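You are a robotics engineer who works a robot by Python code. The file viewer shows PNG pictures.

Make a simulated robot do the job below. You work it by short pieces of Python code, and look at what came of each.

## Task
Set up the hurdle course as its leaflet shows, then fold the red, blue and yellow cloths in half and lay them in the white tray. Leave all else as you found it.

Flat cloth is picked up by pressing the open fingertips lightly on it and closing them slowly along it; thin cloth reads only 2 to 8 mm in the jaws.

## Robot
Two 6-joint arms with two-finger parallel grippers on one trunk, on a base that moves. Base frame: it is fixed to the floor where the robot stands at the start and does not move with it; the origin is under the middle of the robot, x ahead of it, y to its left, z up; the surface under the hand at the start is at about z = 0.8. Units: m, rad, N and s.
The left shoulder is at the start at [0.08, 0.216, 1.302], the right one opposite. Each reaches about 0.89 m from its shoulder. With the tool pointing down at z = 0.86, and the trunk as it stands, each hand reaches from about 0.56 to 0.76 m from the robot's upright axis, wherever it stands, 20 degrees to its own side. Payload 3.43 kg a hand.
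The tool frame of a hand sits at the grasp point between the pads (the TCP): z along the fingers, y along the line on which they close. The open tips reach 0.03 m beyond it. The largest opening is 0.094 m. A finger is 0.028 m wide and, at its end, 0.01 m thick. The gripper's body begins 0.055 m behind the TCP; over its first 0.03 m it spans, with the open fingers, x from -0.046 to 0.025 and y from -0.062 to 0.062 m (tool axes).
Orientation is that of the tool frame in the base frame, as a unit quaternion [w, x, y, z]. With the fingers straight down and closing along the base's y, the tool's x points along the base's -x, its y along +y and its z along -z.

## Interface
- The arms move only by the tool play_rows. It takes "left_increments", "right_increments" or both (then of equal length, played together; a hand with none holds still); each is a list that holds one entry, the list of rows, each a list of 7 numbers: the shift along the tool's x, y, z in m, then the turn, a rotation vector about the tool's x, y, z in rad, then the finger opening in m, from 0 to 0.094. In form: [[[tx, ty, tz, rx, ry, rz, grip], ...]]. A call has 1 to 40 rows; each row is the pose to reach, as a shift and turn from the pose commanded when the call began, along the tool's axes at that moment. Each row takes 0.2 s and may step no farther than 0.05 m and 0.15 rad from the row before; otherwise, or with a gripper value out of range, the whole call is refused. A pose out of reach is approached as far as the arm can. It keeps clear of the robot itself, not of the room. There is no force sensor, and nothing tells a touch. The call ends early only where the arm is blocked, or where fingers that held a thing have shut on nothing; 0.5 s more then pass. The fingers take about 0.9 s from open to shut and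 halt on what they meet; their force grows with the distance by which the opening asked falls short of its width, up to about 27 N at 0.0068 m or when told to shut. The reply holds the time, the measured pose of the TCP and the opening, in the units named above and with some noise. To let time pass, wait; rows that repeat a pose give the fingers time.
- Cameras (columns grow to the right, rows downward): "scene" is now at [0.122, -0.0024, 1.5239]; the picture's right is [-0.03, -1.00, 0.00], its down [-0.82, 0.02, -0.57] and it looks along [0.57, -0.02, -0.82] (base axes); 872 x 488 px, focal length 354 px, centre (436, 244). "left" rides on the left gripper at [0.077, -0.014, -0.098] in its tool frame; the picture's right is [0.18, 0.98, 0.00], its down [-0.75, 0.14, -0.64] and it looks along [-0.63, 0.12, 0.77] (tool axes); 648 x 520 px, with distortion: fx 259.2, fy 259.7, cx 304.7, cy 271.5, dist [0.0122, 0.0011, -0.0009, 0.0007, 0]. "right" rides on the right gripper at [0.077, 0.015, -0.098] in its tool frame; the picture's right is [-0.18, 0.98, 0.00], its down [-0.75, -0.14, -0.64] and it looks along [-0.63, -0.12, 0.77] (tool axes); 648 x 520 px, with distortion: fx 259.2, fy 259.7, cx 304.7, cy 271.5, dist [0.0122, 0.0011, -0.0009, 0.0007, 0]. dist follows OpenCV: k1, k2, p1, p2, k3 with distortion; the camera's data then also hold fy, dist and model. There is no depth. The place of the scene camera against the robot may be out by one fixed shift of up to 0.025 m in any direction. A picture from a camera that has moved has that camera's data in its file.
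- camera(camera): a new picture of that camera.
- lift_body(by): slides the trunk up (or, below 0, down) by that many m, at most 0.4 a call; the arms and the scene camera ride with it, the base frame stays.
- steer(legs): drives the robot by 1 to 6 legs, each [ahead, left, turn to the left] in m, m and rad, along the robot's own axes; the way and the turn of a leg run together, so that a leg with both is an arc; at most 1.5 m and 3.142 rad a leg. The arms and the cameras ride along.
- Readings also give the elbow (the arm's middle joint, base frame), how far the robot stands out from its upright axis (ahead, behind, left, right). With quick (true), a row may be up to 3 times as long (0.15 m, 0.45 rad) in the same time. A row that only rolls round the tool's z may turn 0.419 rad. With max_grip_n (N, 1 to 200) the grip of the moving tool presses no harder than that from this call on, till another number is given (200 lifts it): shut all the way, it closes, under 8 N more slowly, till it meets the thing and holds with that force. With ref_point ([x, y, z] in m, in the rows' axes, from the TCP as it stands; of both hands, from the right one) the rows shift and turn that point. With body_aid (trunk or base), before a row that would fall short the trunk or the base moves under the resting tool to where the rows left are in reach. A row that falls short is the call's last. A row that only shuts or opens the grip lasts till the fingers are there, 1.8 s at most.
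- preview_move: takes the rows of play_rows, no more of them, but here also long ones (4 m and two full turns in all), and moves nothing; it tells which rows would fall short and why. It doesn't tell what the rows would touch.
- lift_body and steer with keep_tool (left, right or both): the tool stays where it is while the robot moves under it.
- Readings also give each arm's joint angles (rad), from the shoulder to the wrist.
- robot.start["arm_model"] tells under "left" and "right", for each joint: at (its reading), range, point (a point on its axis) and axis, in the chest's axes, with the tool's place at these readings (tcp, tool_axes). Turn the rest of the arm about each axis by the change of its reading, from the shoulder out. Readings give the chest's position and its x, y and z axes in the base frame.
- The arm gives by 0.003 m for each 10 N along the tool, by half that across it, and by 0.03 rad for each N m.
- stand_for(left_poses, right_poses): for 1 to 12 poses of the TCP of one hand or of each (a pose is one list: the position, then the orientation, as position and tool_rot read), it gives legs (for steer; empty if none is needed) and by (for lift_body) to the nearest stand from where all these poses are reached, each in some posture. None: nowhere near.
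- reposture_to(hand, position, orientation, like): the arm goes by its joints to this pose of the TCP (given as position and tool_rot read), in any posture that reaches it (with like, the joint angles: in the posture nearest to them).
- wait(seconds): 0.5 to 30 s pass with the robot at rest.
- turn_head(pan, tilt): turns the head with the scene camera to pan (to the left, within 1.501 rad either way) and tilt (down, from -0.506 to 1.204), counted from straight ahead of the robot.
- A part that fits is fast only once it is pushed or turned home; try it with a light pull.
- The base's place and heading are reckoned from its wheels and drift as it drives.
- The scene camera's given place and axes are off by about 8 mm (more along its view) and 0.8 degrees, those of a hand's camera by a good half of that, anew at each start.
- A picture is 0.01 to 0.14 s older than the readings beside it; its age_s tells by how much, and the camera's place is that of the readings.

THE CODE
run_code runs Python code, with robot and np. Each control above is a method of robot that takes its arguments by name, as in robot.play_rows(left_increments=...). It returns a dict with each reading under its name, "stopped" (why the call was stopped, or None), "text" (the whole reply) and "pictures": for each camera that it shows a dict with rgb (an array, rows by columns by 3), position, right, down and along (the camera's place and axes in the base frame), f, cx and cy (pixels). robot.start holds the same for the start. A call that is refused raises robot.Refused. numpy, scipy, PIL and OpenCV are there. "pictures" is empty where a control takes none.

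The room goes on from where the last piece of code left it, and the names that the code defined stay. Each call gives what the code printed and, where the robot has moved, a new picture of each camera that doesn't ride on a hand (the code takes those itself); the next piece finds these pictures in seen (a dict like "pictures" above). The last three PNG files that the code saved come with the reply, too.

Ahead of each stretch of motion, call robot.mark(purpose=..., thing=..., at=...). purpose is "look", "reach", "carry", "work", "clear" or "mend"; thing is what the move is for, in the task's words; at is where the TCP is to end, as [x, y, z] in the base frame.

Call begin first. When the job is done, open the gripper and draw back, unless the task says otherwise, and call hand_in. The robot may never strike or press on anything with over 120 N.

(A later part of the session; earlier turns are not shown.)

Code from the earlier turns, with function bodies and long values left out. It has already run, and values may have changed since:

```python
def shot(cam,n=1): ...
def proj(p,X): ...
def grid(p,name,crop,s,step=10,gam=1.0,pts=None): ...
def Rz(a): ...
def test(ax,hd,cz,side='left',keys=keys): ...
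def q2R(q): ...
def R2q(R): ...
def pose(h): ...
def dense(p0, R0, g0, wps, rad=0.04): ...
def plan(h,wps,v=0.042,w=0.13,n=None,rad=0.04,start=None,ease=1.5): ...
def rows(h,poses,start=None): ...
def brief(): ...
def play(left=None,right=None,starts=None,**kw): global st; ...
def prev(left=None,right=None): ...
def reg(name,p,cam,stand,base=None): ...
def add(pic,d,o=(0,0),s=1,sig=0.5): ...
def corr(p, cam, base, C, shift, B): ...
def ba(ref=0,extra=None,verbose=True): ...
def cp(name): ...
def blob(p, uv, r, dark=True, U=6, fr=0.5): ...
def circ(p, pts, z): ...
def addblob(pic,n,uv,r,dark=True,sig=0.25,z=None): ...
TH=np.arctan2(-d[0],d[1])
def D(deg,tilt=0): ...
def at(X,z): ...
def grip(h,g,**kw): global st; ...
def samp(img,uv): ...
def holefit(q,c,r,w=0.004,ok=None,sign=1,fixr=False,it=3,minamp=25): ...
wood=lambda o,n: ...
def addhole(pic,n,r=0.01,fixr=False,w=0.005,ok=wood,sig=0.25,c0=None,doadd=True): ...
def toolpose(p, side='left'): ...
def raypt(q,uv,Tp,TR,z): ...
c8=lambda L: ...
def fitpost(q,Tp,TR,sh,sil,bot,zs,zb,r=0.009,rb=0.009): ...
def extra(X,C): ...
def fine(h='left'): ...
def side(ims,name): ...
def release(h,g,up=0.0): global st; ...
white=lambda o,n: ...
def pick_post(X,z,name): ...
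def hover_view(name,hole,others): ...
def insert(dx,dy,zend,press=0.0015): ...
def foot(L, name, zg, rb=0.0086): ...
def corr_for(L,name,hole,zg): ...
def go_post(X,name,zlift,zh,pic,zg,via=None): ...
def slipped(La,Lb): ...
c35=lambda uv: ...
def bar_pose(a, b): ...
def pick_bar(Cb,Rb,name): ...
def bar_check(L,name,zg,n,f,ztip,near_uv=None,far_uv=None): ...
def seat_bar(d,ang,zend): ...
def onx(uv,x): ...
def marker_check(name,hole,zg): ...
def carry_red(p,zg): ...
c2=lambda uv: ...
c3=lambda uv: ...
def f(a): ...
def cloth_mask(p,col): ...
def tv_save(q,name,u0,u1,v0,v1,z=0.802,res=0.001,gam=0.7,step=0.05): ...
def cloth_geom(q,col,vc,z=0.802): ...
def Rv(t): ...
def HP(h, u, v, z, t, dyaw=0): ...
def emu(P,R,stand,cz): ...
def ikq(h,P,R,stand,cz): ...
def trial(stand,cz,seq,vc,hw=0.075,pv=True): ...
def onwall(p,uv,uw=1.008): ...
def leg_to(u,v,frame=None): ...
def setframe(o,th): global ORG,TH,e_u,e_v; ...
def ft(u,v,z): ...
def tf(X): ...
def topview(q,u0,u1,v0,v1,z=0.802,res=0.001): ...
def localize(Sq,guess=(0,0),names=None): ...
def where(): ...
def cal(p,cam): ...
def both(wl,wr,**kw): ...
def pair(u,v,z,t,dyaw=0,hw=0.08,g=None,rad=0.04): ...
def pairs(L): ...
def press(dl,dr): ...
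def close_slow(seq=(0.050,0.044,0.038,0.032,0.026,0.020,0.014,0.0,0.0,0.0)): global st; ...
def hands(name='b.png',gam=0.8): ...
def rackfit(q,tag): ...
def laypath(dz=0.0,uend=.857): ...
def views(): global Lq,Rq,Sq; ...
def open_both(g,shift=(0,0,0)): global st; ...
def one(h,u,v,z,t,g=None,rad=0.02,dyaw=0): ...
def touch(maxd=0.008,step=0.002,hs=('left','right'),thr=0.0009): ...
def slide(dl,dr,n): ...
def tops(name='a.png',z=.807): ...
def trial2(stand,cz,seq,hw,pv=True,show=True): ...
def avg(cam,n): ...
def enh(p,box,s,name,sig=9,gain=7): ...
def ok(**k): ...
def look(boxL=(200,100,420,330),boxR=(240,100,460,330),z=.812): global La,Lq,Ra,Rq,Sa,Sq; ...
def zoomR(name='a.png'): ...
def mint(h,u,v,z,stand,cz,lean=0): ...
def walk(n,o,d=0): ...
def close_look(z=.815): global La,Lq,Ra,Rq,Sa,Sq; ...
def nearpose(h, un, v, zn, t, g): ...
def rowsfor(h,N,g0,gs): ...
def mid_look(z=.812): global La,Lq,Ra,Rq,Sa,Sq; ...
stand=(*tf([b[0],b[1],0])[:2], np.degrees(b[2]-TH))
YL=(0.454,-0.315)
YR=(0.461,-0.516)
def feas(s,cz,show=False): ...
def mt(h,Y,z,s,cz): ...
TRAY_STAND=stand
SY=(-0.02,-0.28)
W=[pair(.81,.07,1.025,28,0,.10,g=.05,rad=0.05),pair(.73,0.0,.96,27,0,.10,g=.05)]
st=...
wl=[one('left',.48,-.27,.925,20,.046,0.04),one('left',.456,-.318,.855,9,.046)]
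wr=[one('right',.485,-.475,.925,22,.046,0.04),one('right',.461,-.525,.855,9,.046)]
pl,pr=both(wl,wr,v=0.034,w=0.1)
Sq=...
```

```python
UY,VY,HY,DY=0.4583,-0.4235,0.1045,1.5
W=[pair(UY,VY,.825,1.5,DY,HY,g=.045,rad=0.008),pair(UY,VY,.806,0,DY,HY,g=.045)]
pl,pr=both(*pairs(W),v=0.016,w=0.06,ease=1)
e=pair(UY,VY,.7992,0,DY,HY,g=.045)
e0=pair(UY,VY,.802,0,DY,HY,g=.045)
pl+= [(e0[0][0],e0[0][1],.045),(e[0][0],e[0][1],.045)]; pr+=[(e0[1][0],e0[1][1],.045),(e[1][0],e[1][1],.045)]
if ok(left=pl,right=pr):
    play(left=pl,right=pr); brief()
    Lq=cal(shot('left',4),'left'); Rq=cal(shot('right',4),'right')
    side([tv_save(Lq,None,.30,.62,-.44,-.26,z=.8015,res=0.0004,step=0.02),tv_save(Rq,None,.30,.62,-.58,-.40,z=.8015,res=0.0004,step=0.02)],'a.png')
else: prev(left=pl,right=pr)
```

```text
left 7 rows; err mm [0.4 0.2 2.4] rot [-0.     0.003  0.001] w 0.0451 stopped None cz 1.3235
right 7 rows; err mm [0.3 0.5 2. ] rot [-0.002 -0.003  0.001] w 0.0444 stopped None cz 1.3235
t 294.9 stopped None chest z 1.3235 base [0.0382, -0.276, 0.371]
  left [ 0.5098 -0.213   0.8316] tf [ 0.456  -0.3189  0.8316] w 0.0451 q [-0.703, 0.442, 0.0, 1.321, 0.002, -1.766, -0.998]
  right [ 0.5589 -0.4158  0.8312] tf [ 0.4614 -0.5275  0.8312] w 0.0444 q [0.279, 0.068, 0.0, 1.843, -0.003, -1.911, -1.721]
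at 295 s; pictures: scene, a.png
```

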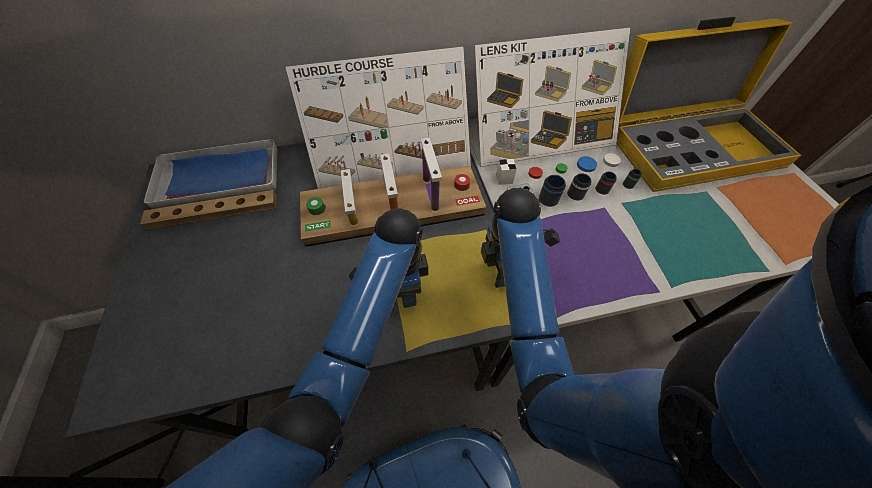

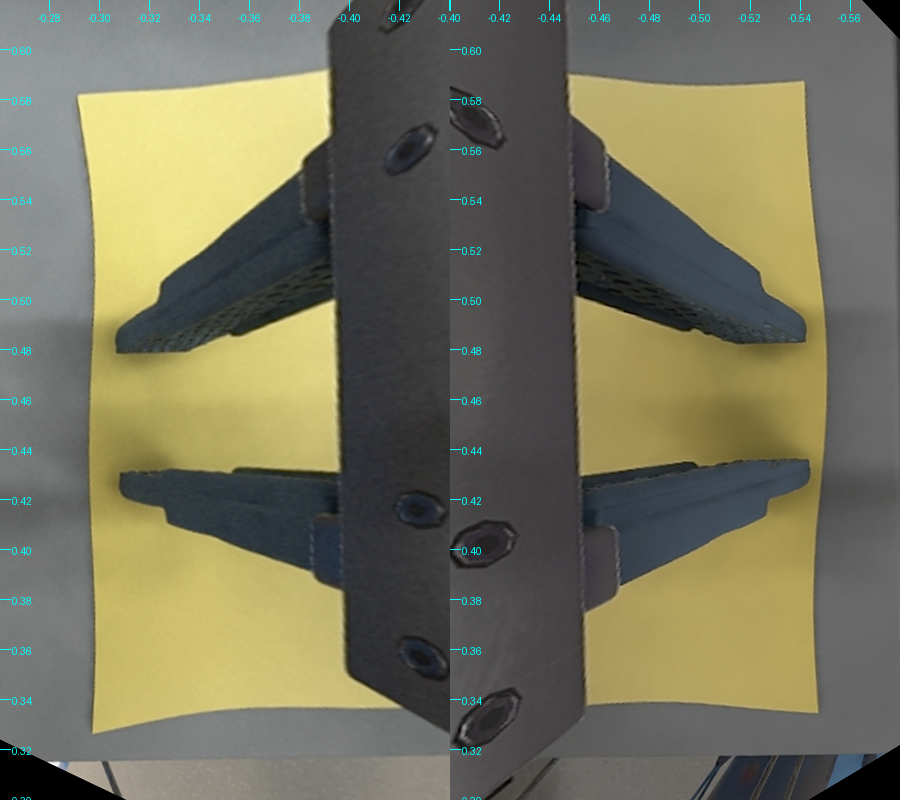

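```python
robot.mark(purpose='work',thing='yellow cloth',at=[float(x) for x in ft(UY,VY,.83)])
close_slow((0.040,0.034,0.027,0.020,0.014,0.0))
Lq=cal(shot('left',4),'left'); Rq=cal(shot('right',4),'right')
side([tv_save(Lq,None,.30,.62,-.44,-.26,z=.8015,res=0.0004,step=0.02),tv_save(Rq,None,.30,.62,-.58,-.40,z=.8015,res=0.0004,step=0.02)],'a.png')
```

```text
t 298.9 stopped None chest z 1.3234 base [0.0382, -0.2759, 0.371]
  left [ 0.5094 -0.2131  0.8318] tf [ 0.4556 -0.3189  0.8318] w 0.0025 q [-0.703, 0.435, 0.0, 1.333, 0.003, -1.763, -1.002]
  right [ 0.5592 -0.4157  0.8312] tf [ 0.4618 -0.5275  0.8312] w 0.0025 q [0.281, 0.072, 0.0, 1.84, -0.002, -1.915, -1.724]
at 299 s; pictures: scene, a.png
```

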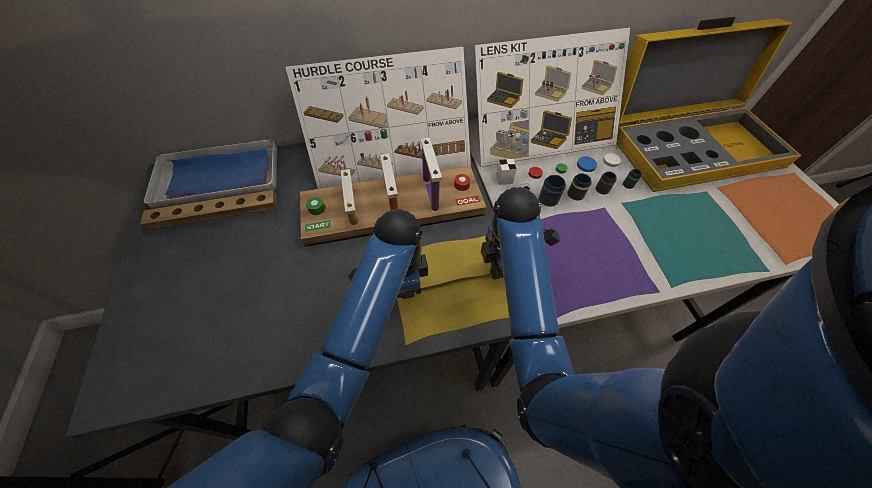

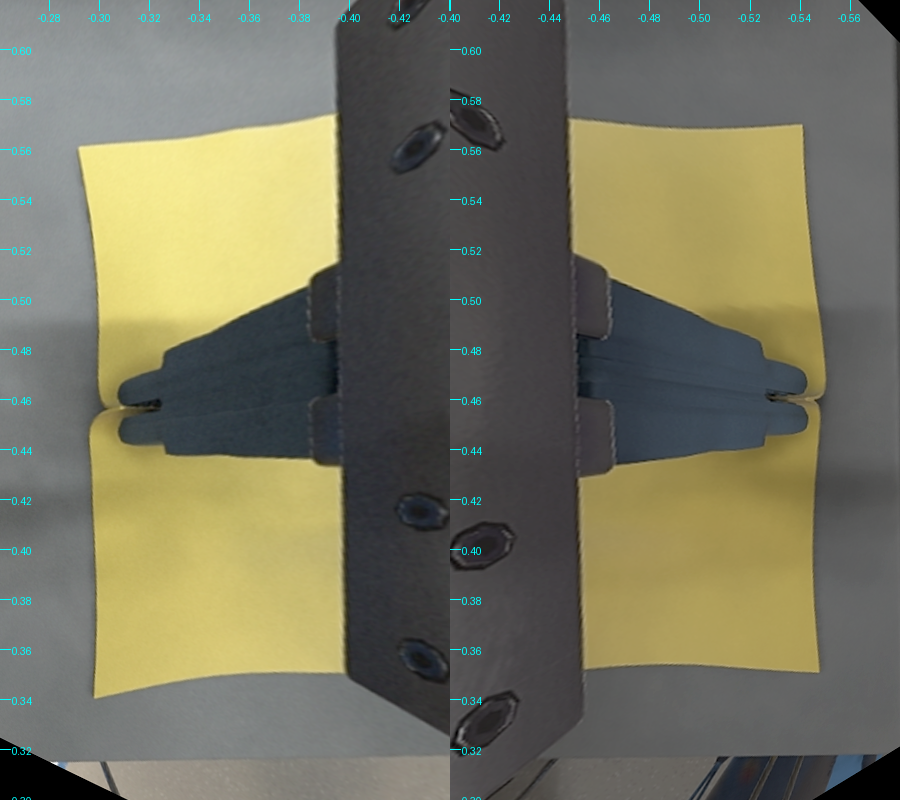

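```python
robot.mark(purpose='carry',thing='yellow cloth',at=[float(x) for x in ft(.535,-.10,.985)])
VT2=0.127
dv=SY[1]-TRAY_STAND[1]; du=SY[0]-TRAY_STAND[0]
W1=[pair(UY,VY,.815,1,DY,HY,rad=0.006),pair(UY,VY,.85,9,DY,HY+.0005,rad=0.02),pair(UY+.004,VY,.905,19,DY,HY+.001,rad=0.02),pair(UY+.025,VY+.01,.945,25,1,HY+.001)]
pl,pr=both(*pairs(W1),v=0.016,w=0.06,ease=2); print(len(pl))
def hang_look():
    global Lq,Rq,Sq
    Lq=cal(shot('left',3),'left'); Rq=cal(shot('right',3),'right'); Sq=cal(shot('scene',5),'scene')
    side([grid(Lq,None,(170,60,450,330),2.7,20,0.7),grid(Rq,None,(170,60,450,330),2.7,20,0.7)],'b.png')
    c=np.array(proj(Sq,(pose('left')[0]+pose('right')[0])/2-[0,0,.08])).ravel()[:2].astype(int)
    grid(Sq,'c.png',(int(c[0]-120),int(c[1]-75),int(c[0]+120),int(c[1]+75)),5,20,0.6)
if ok(left=pl,right=pr): play(left=pl,right=pr); hang_look()
else: prev(left=pl,right=pr)
```

```text
12
left 12 rows; err mm [ 1.3 -0.  -2.2] rot [-0.002  0.009 -0.001] w 0.0025 stopped None cz 1.3234
right 12 rows; err mm [-0.2 -0.2 -1.6] rot [ 0.003  0.002 -0.002] w 0.0025 stopped None cz 1.3234
at 303 s; pictures: scene, b.png, c.png
```

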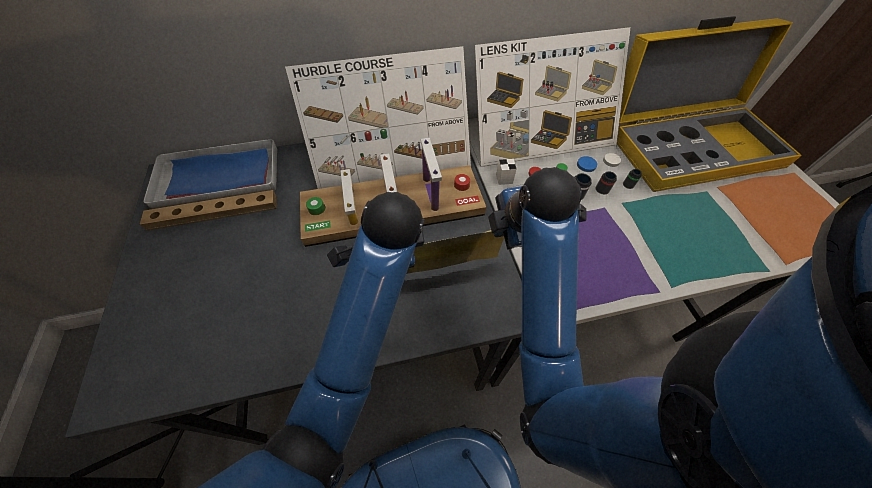

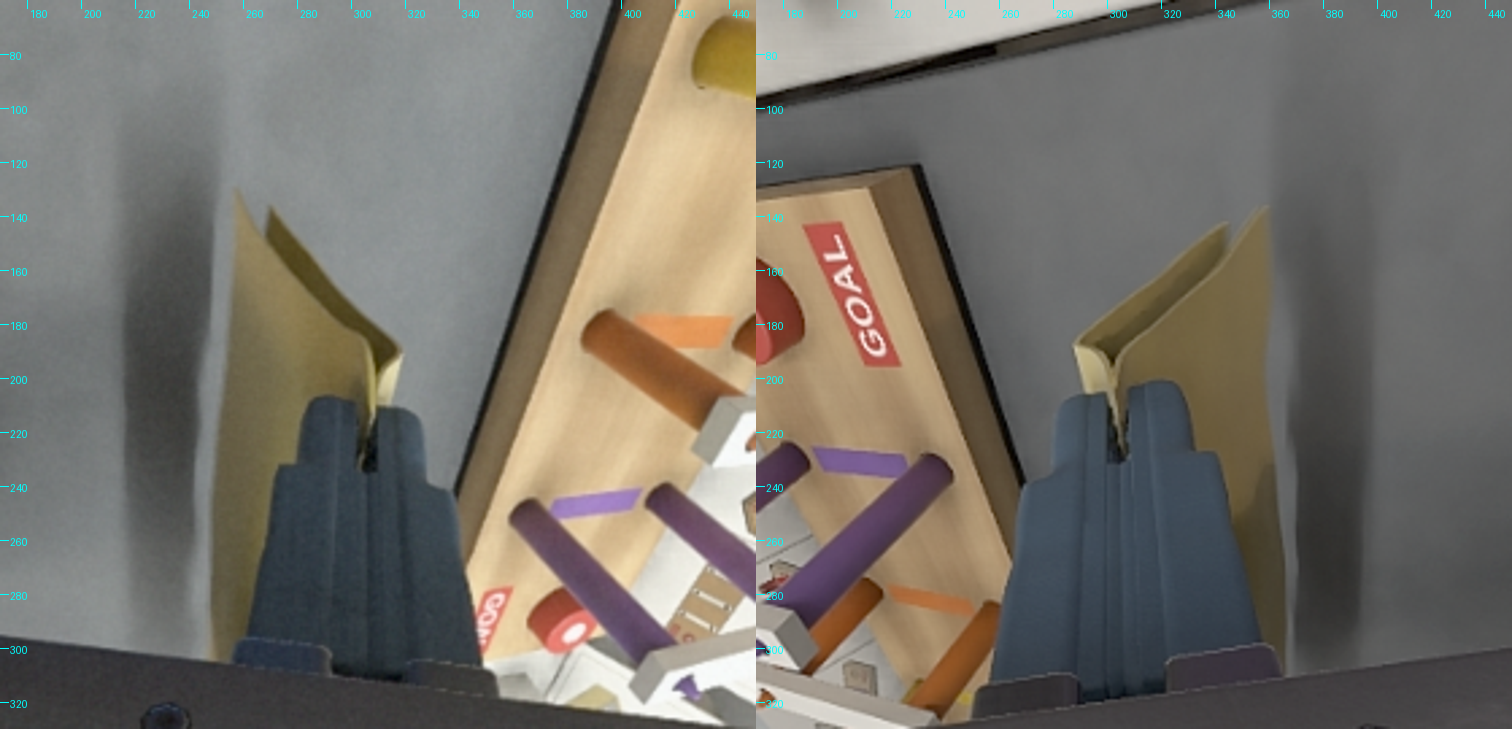

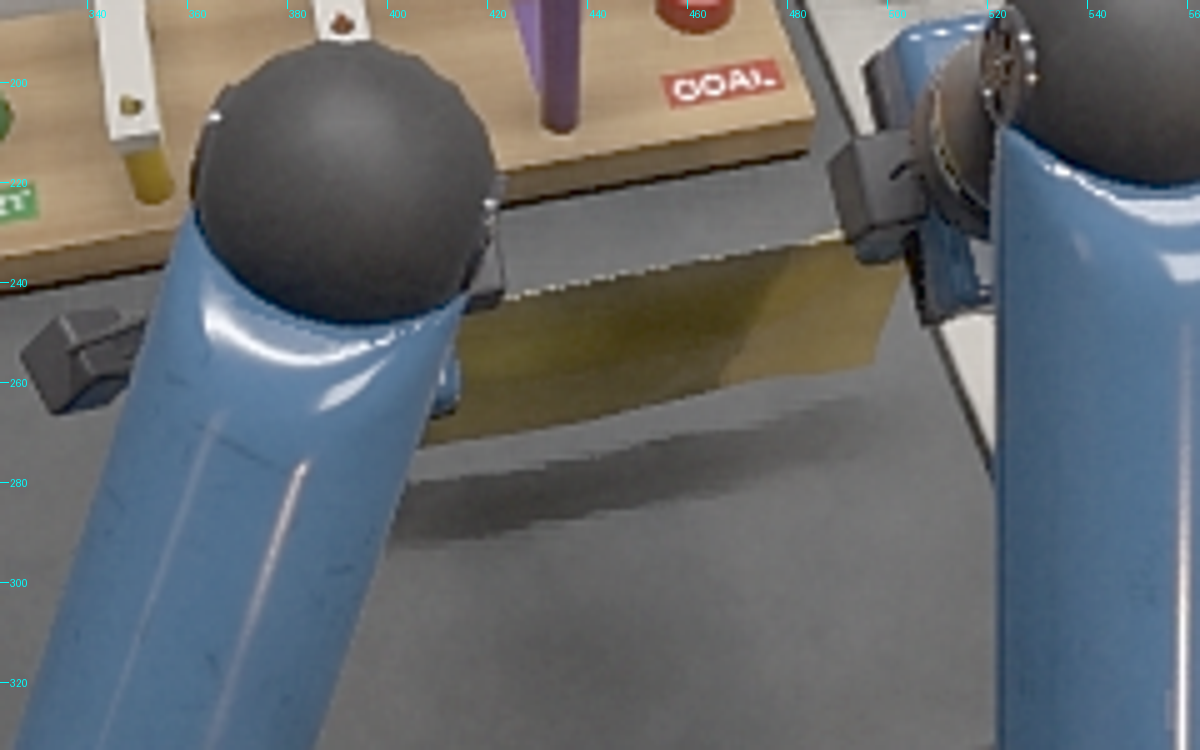

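```python
HY2=HY+.001
W2=[pair(.515,-.30,.957,28,0.5,HY2,rad=0.05),pair(.55,VT2+dv,.957,27,0,HY2)]
pl,pr=both(*pairs(W2),v=0.026,w=0.06,ease=2.5); print(len(pl))
if ok(left=pl,right=pr):
    play(left=pl,right=pr)
    st=robot.steer(legs=[leg_to(0.164,-0.054)]); where(); brief()
    st=robot.turn_head(pan=0.2,tilt=0.8)
    hang_look(); tops(z=.814)
    print(rackfit(Lq,'L'))
else: prev(left=pl,right=pr)
```

```text
15
left 15 rows; err mm [-2.9 -0.2  1.4] rot [ 0.002 -0.004  0.005] w 0.0025 stopped None cz 1.3234
right 15 rows; err mm [ 1.   0.7 -0.7] rot [ 0.002 -0.005  0.   ] w 0.0025 stopped None cz 1.3234
axis [ 0.166 -0.05 ] heading 8.2 chest 1.3234 stopped None
t 309.1 stopped None chest z 1.3234 base [0.1702, -0.0113, 0.355]
  left [0.6571 0.3812 0.9846] tf [0.7247 0.2311 0.9846] w 0.0025 q [-0.014, 0.33, 0.0, 1.936, 0.063, -1.792, -1.682]
  right [0.7037 0.1754 0.9829] tf [0.7271 0.0201 0.9829] w 0.0025 q [-0.506, 0.394, 0.0, 1.829, -0.29, -1.831, -1.04]
L r0 [-0.8  0.5] 30
{'r0': array([-0.0008,  0.0005,  0.    ])}
at 311 s; pictures: scene, b.png, c.png, a.png
```

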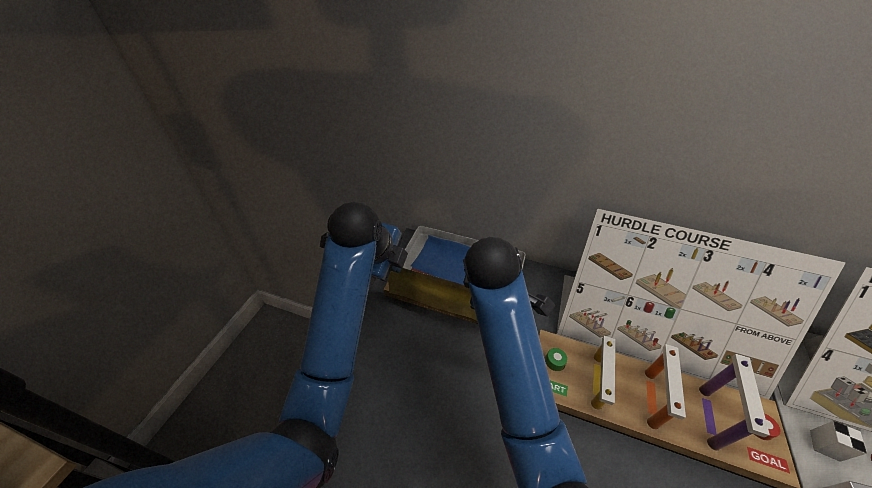

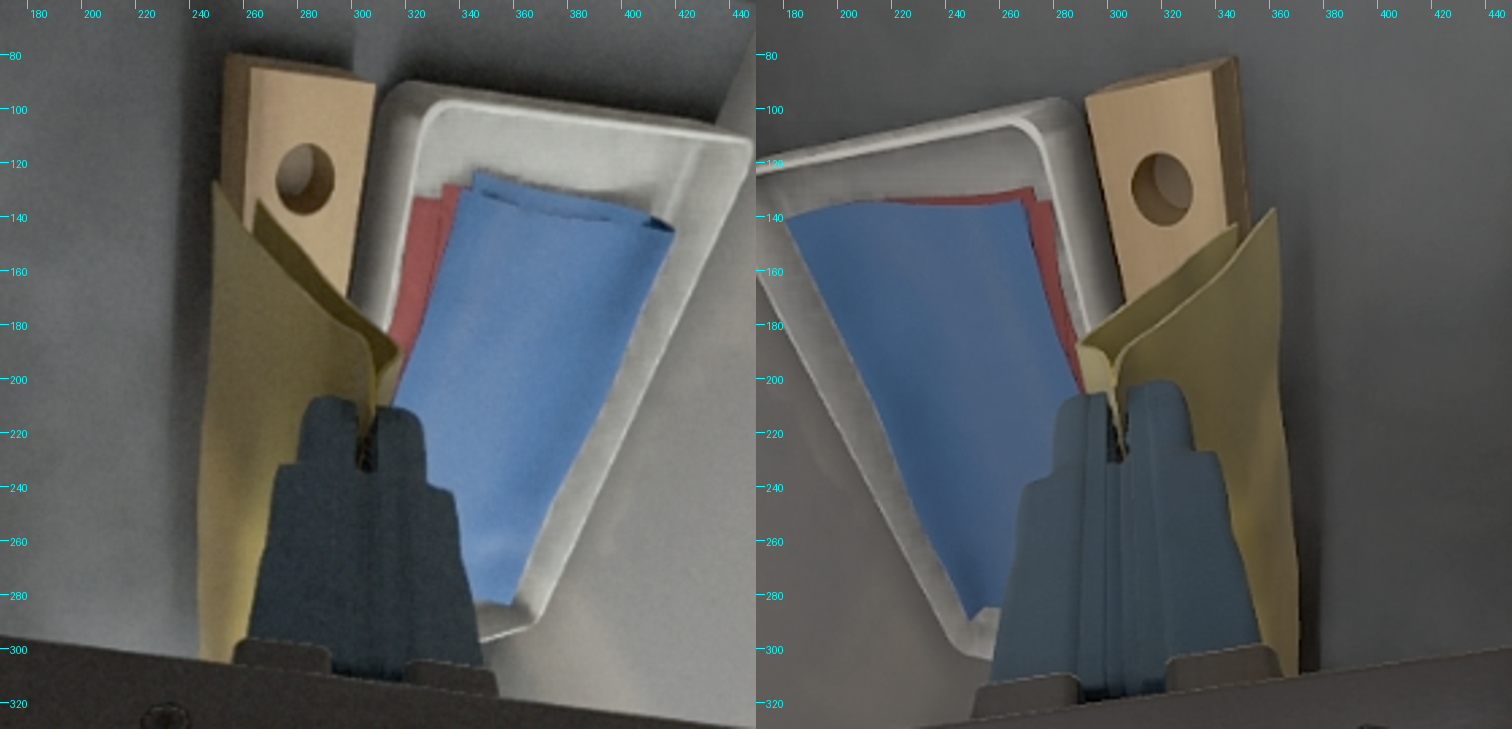

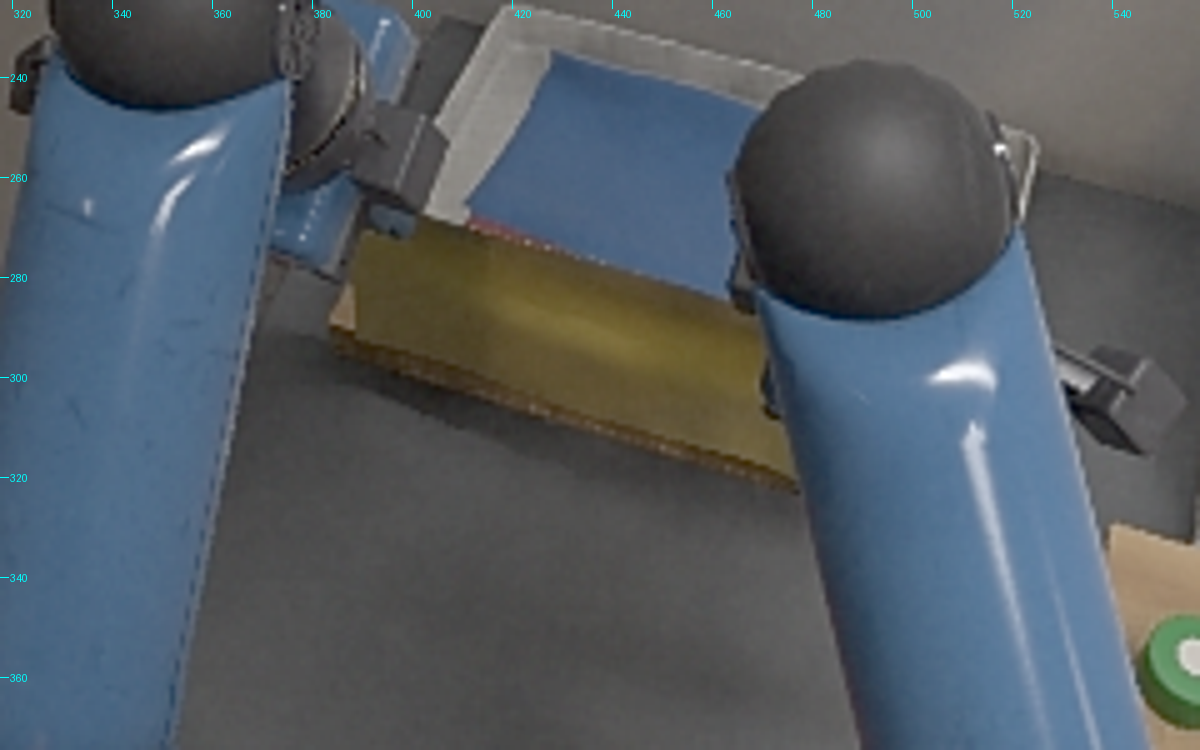

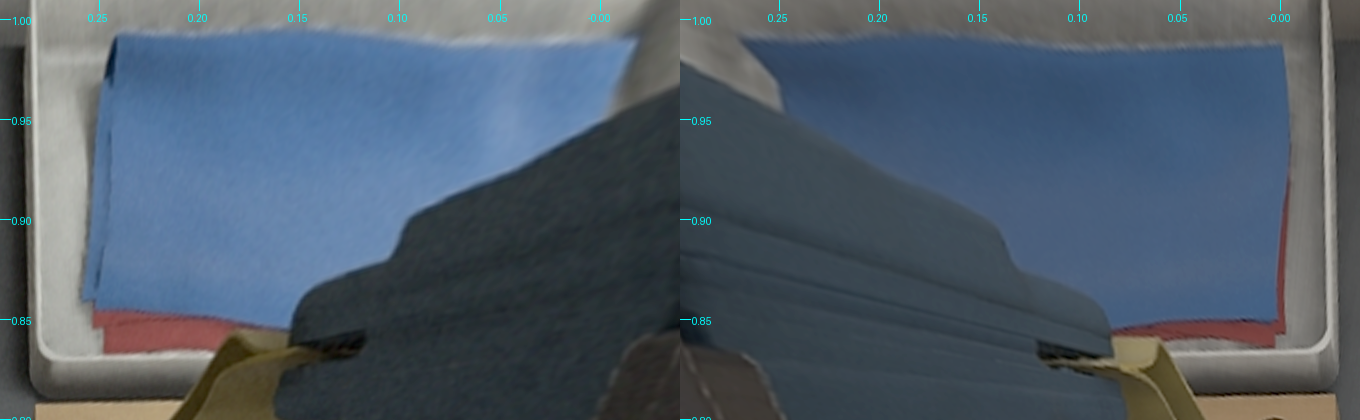

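```python
b=st['robot x, y, heading']; stand=(*tf([b[0],b[1],0])[:2], np.degrees(b[2]-TH))
VT2=0.1265
for h,sg in(('left',1),('right',-1)):
    for (u,z,t) in ((.836,.955,25),(.85,.912,22),(.947,.832,20),(.958,.835,22)):
        print(h,u,z,t,ikq(h,*HP(h,u,VT2+sg*HY2,z,t),stand,1.18))
robot.mark(purpose='carry',thing='yellow cloth',at=[float(x) for x in ft(.937,VT2,.86)])
pl,pr=both(*pairs([pair(.835,VT2,.956,25,0,HY2)]),v=0.016,w=0.06,ease=2.5); print(len(pl))
if ok(left=pl,right=pr):
    play(left=pl,right=pr)
    st=robot.lift_body(by=1.18-st['chest position'][2],keep_tool='both'); brief()
    mid_look(.845)
```

```text
left 0.836 0.955 25 (array([-0.03,  0.8 ,  0.  ,  1.61,  0.05, -1.98, -1.65]), np.float64(0.0), array([0.5 , 0.21, 0.96]))
left 0.85 0.912 22 (array([-0.04,  0.79,  0.  ,  1.48,  0.04, -1.89, -1.66]), np.float64(0.0), array([0.5 , 0.2 , 0.95]))
left 0.947 0.832 20 (array([-0.06,  1.07,  0.  ,  0.66,  0.03, -1.38, -1.66]), np.float64(0.0), array([0.55, 0.2 , 1.04]))
left 0.958 0.835 22 (array([-0.06,  1.09,  0.  ,  0.62,  0.03, -1.33, -1.66]), np.float64(0.0), array([0.55, 0.2 , 1.05]))
right 0.836 0.955 25 (array([-0.39,  0.82,  0.  ,  1.56, -0.24, -1.99, -1.18]), np.float64(0.002), array([ 0.53, -0.1 ,  0.96]))
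right 0.85 0.912 22 (array([-0.37,  0.81,  0.  ,  1.44, -0.2 , -1.91, -1.16]), np.float64(0.0), array([ 0.53, -0.11,  0.96]))
right 0.947 0.832 20 (array([-0.29,  1.04,  0.  ,  0.71, -0.15, -1.44, -1.14]), np.float64(0.0), array([ 0.58, -0.11,  1.03]))
right 0.958 0.835 22 (array([-0.29,  1.06,  0.  ,  0.68, -0.16, -1.39, -1.14]), np.float64(0.0), array([ 0.58, -0.11,  1.04]))
9
left 9 rows; err mm [ 0.  -0.2  0.1] rot [-0.004 -0.001 -0.002] w 0.0025 stopped None cz 1.3234
right 9 rows; err mm [ 0.6  0.1 -0.2] rot [ 0.002 -0.004 -0.002] w 0.0025 stopped None cz 1.3234
t 315.9 stopped None chest z 1.1797 base [0.1702, -0.0113, 0.355]
  left [0.7523 0.4026 0.9836] tf [0.8223 0.2321 0.9836] w 0.0025 q [-0.035, 0.806, 0.0, 1.614, 0.058, -1.984, -1.653]
  right [0.7971 0.1962 0.9839] tf [0.8228 0.0209 0.9839] w 0.0025 q [-0.391, 0.824, 0.0, 1.576, -0.244, -2.005, -1.176]
at 316 s; pictures: scene, b.png, c.png, a.png
```

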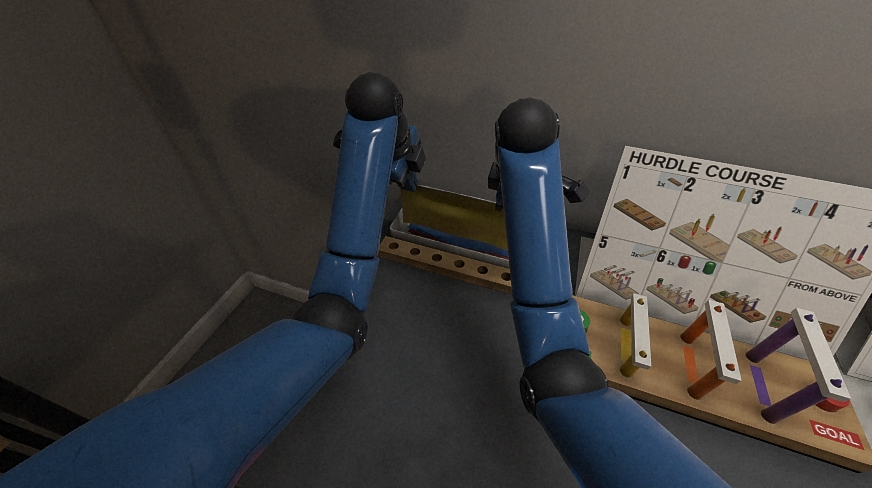

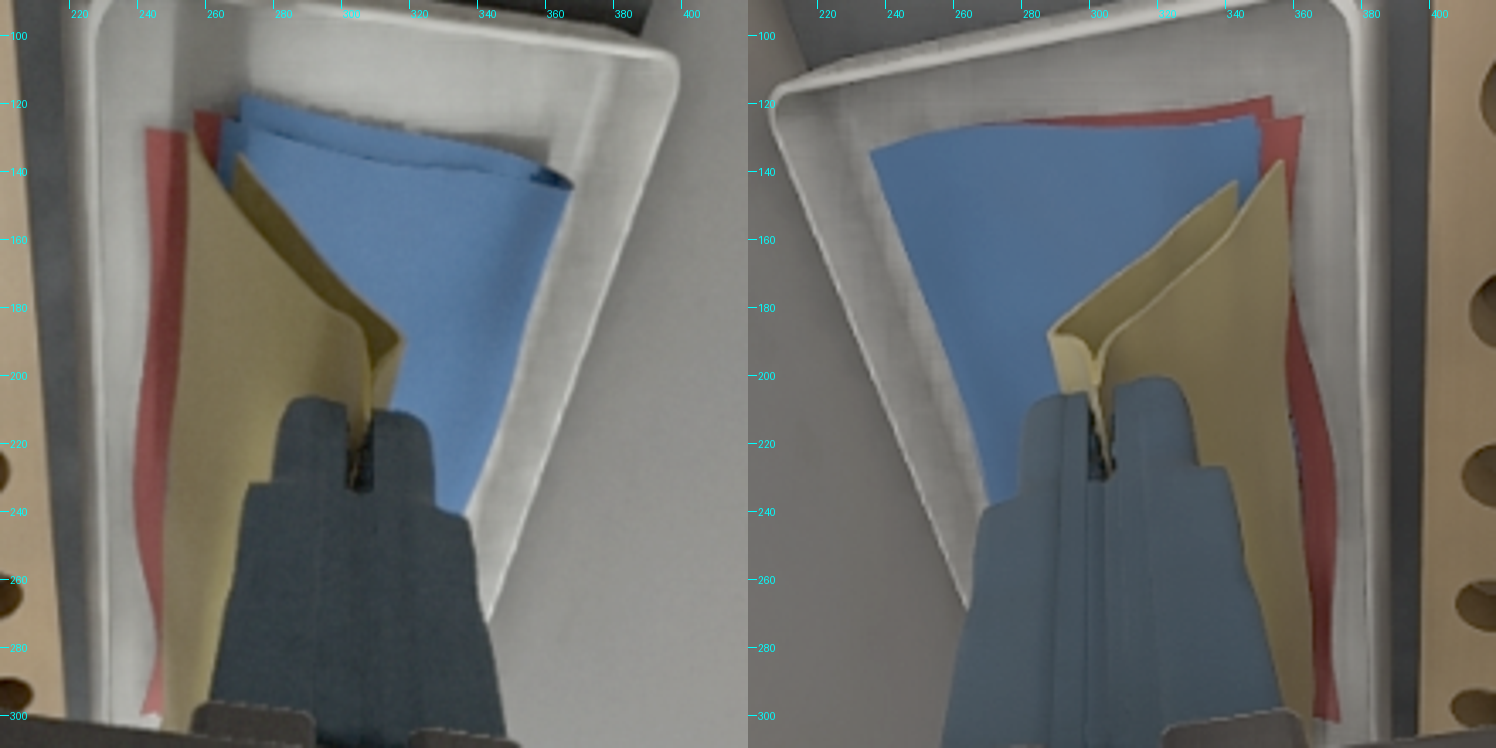

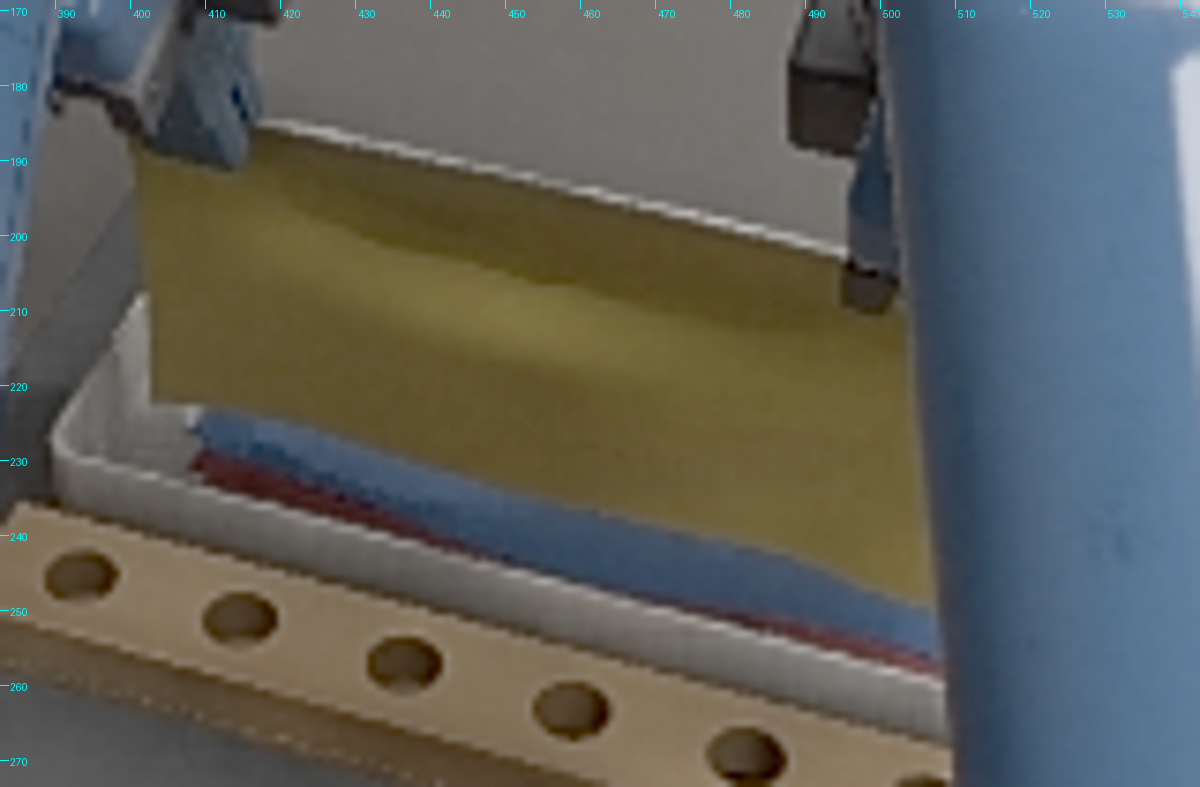

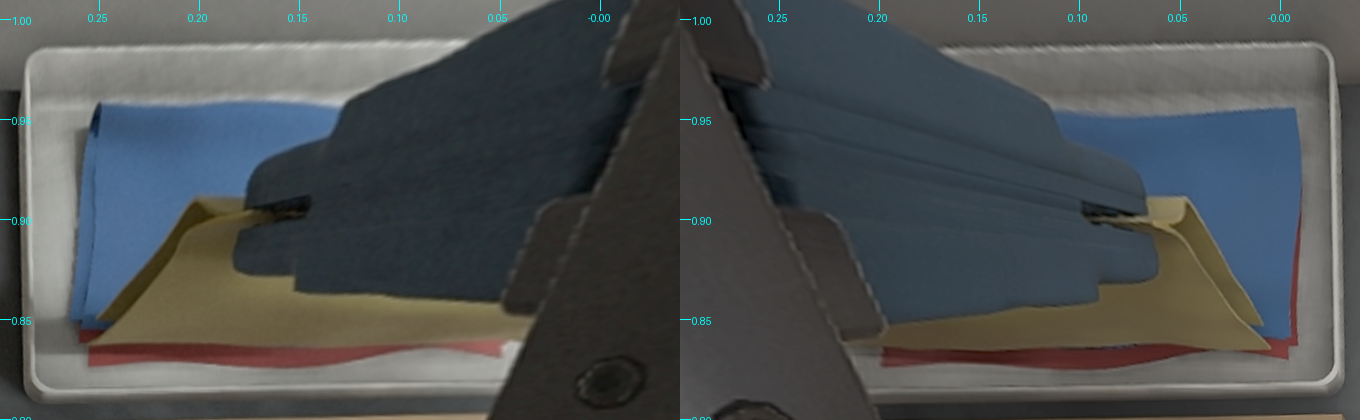

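```python
W=[pair(.836,VT2,.928,24,0,HY2,rad=0.008),pair(.850,VT2,.914,23,0,HY2,rad=0.01),pair(.880,VT2,.889,22,0,HY2)]
pl,pr=both(*pairs(W),v=0.011,w=0.06,ease=1.5); print(len(pl))
if ok(left=pl,right=pr): play(left=pl,right=pr); mid_look(.813)
else: prev(left=pl,right=pr)
```

```text
10
left 10 rows; err mm [-0.5  0.2 -1. ] rot [ 0.004 -0.001  0.   ] w 0.0025 stopped None cz 1.1797
right 10 rows; err mm [ 0.1  0.2 -1.1] rot [ 0.    -0.001  0.002] w 0.0025 stopped None cz 1.1797
at 319 s; pictures: scene, b.png, c.png, a.png
```

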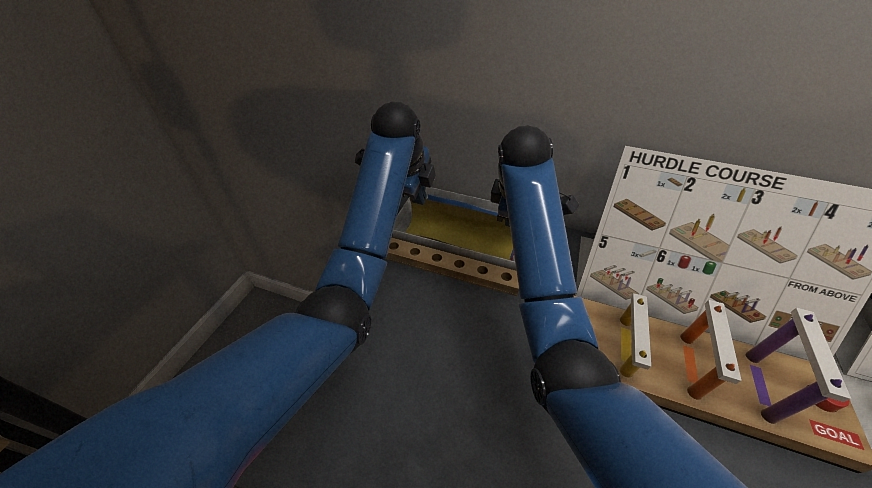

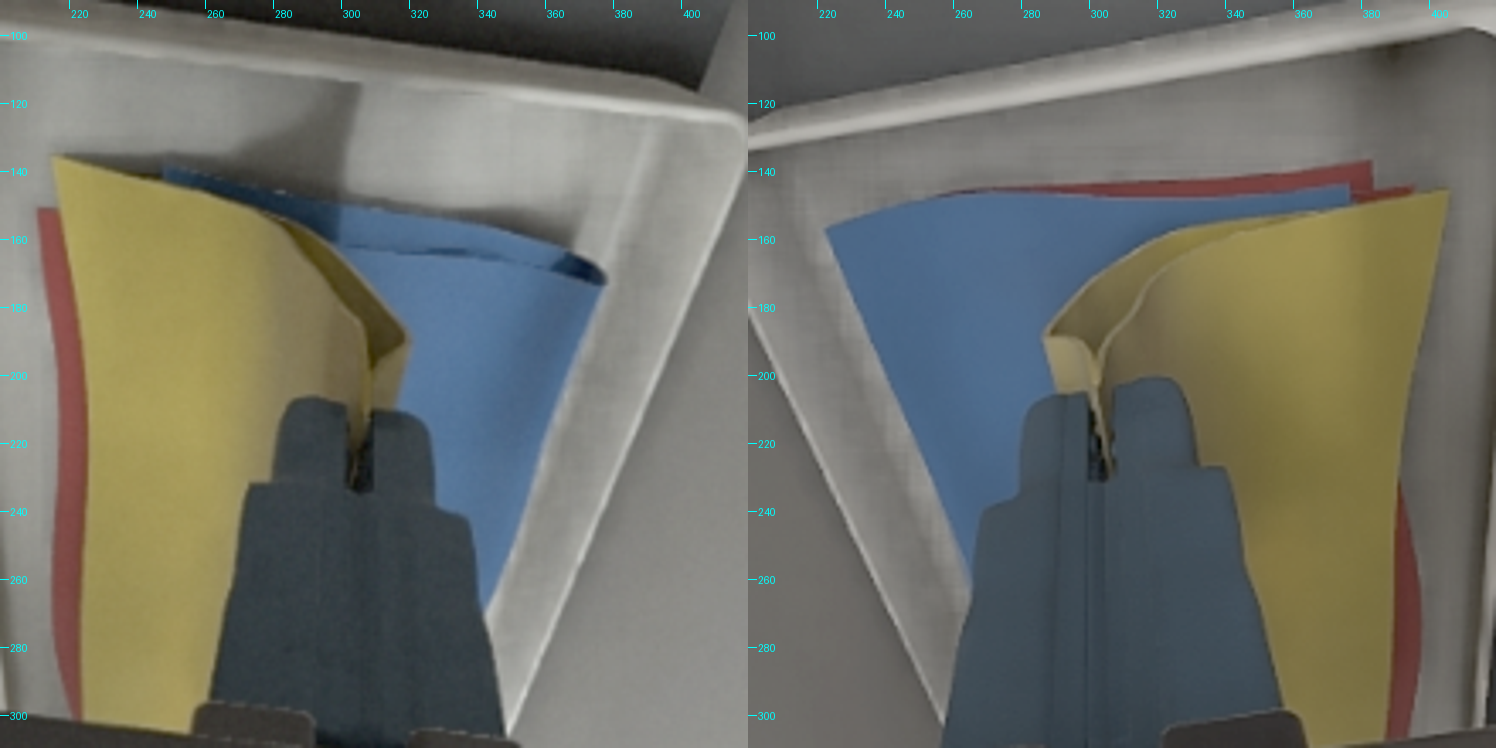

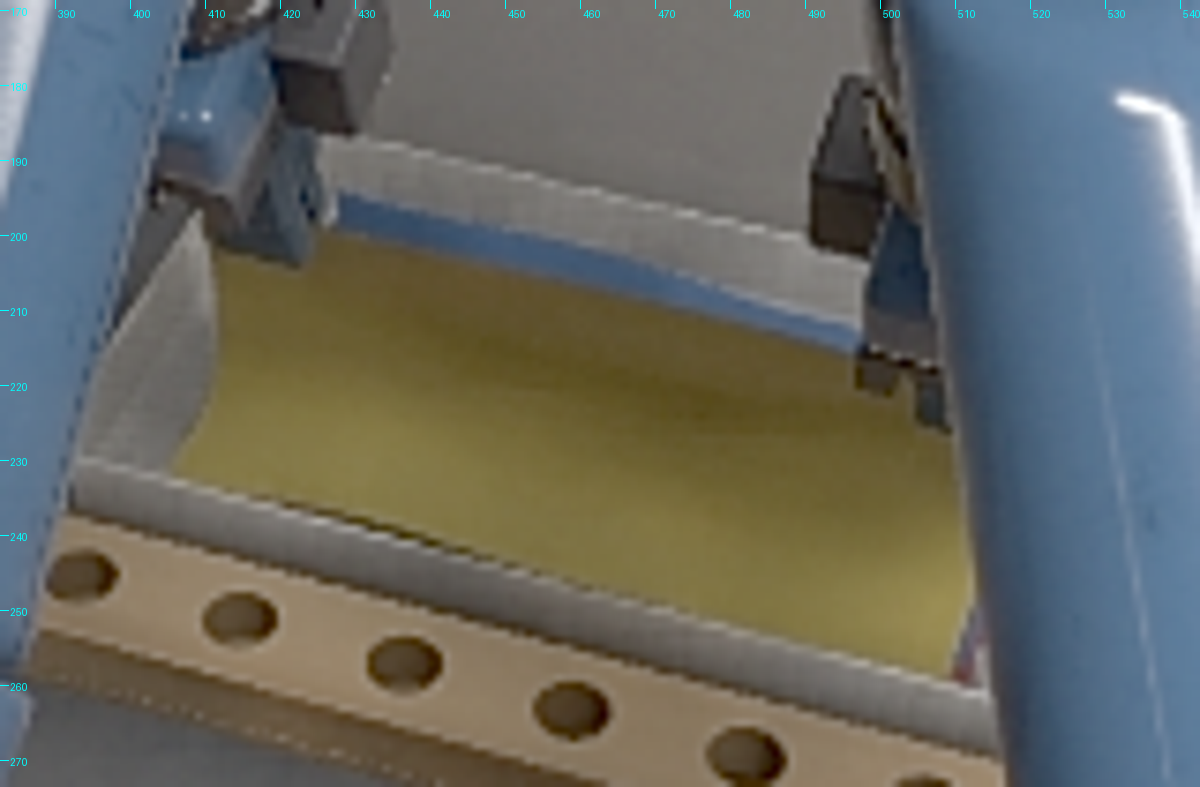

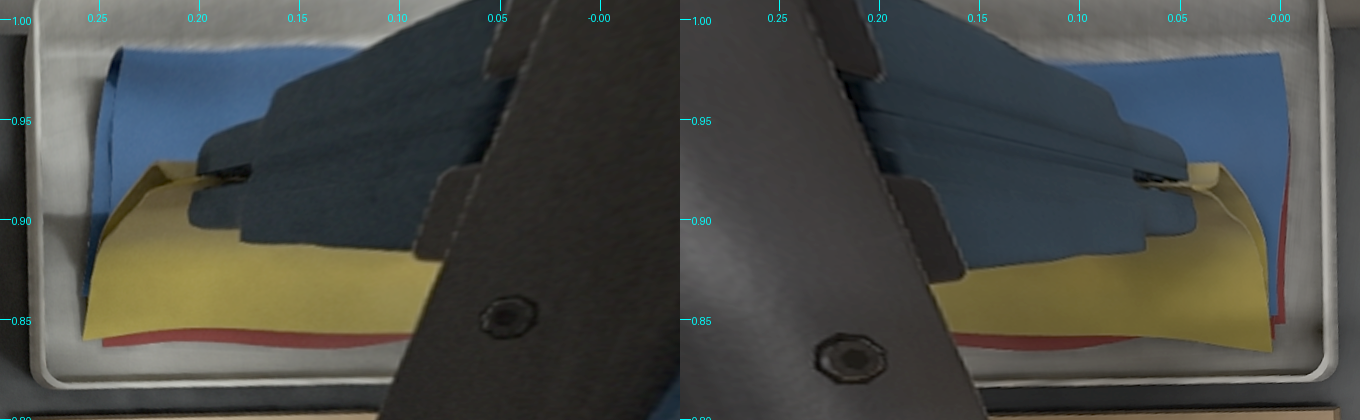

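```python
W=[pair(.912,VT2,.860,21,0,HY2,rad=0.02),pair(.934,VT2,.841,21,0,HY2,rad=0.008),pair(.946,VT2,.832,21,0,HY2)]
pl,pr=both(*pairs(W),v=0.012,w=0.06,ease=1.5); print(len(pl))
if ok(left=pl,right=pr): play(left=pl,right=pr); close_look(.816)
else: prev(left=pl,right=pr)
```

```text
9
left 9 rows; err mm [0.2 0.7 0.6] rot [ 0.001 -0.001 -0.004] w 0.0025 stopped None cz 1.1797
right 9 rows; err mm [-0.9 -0.   0.2] rot [-0.002  0.003 -0.003] w 0.0025 stopped None cz 1.1797
at 321 s; pictures: scene, b.png, c.png, a.png
```

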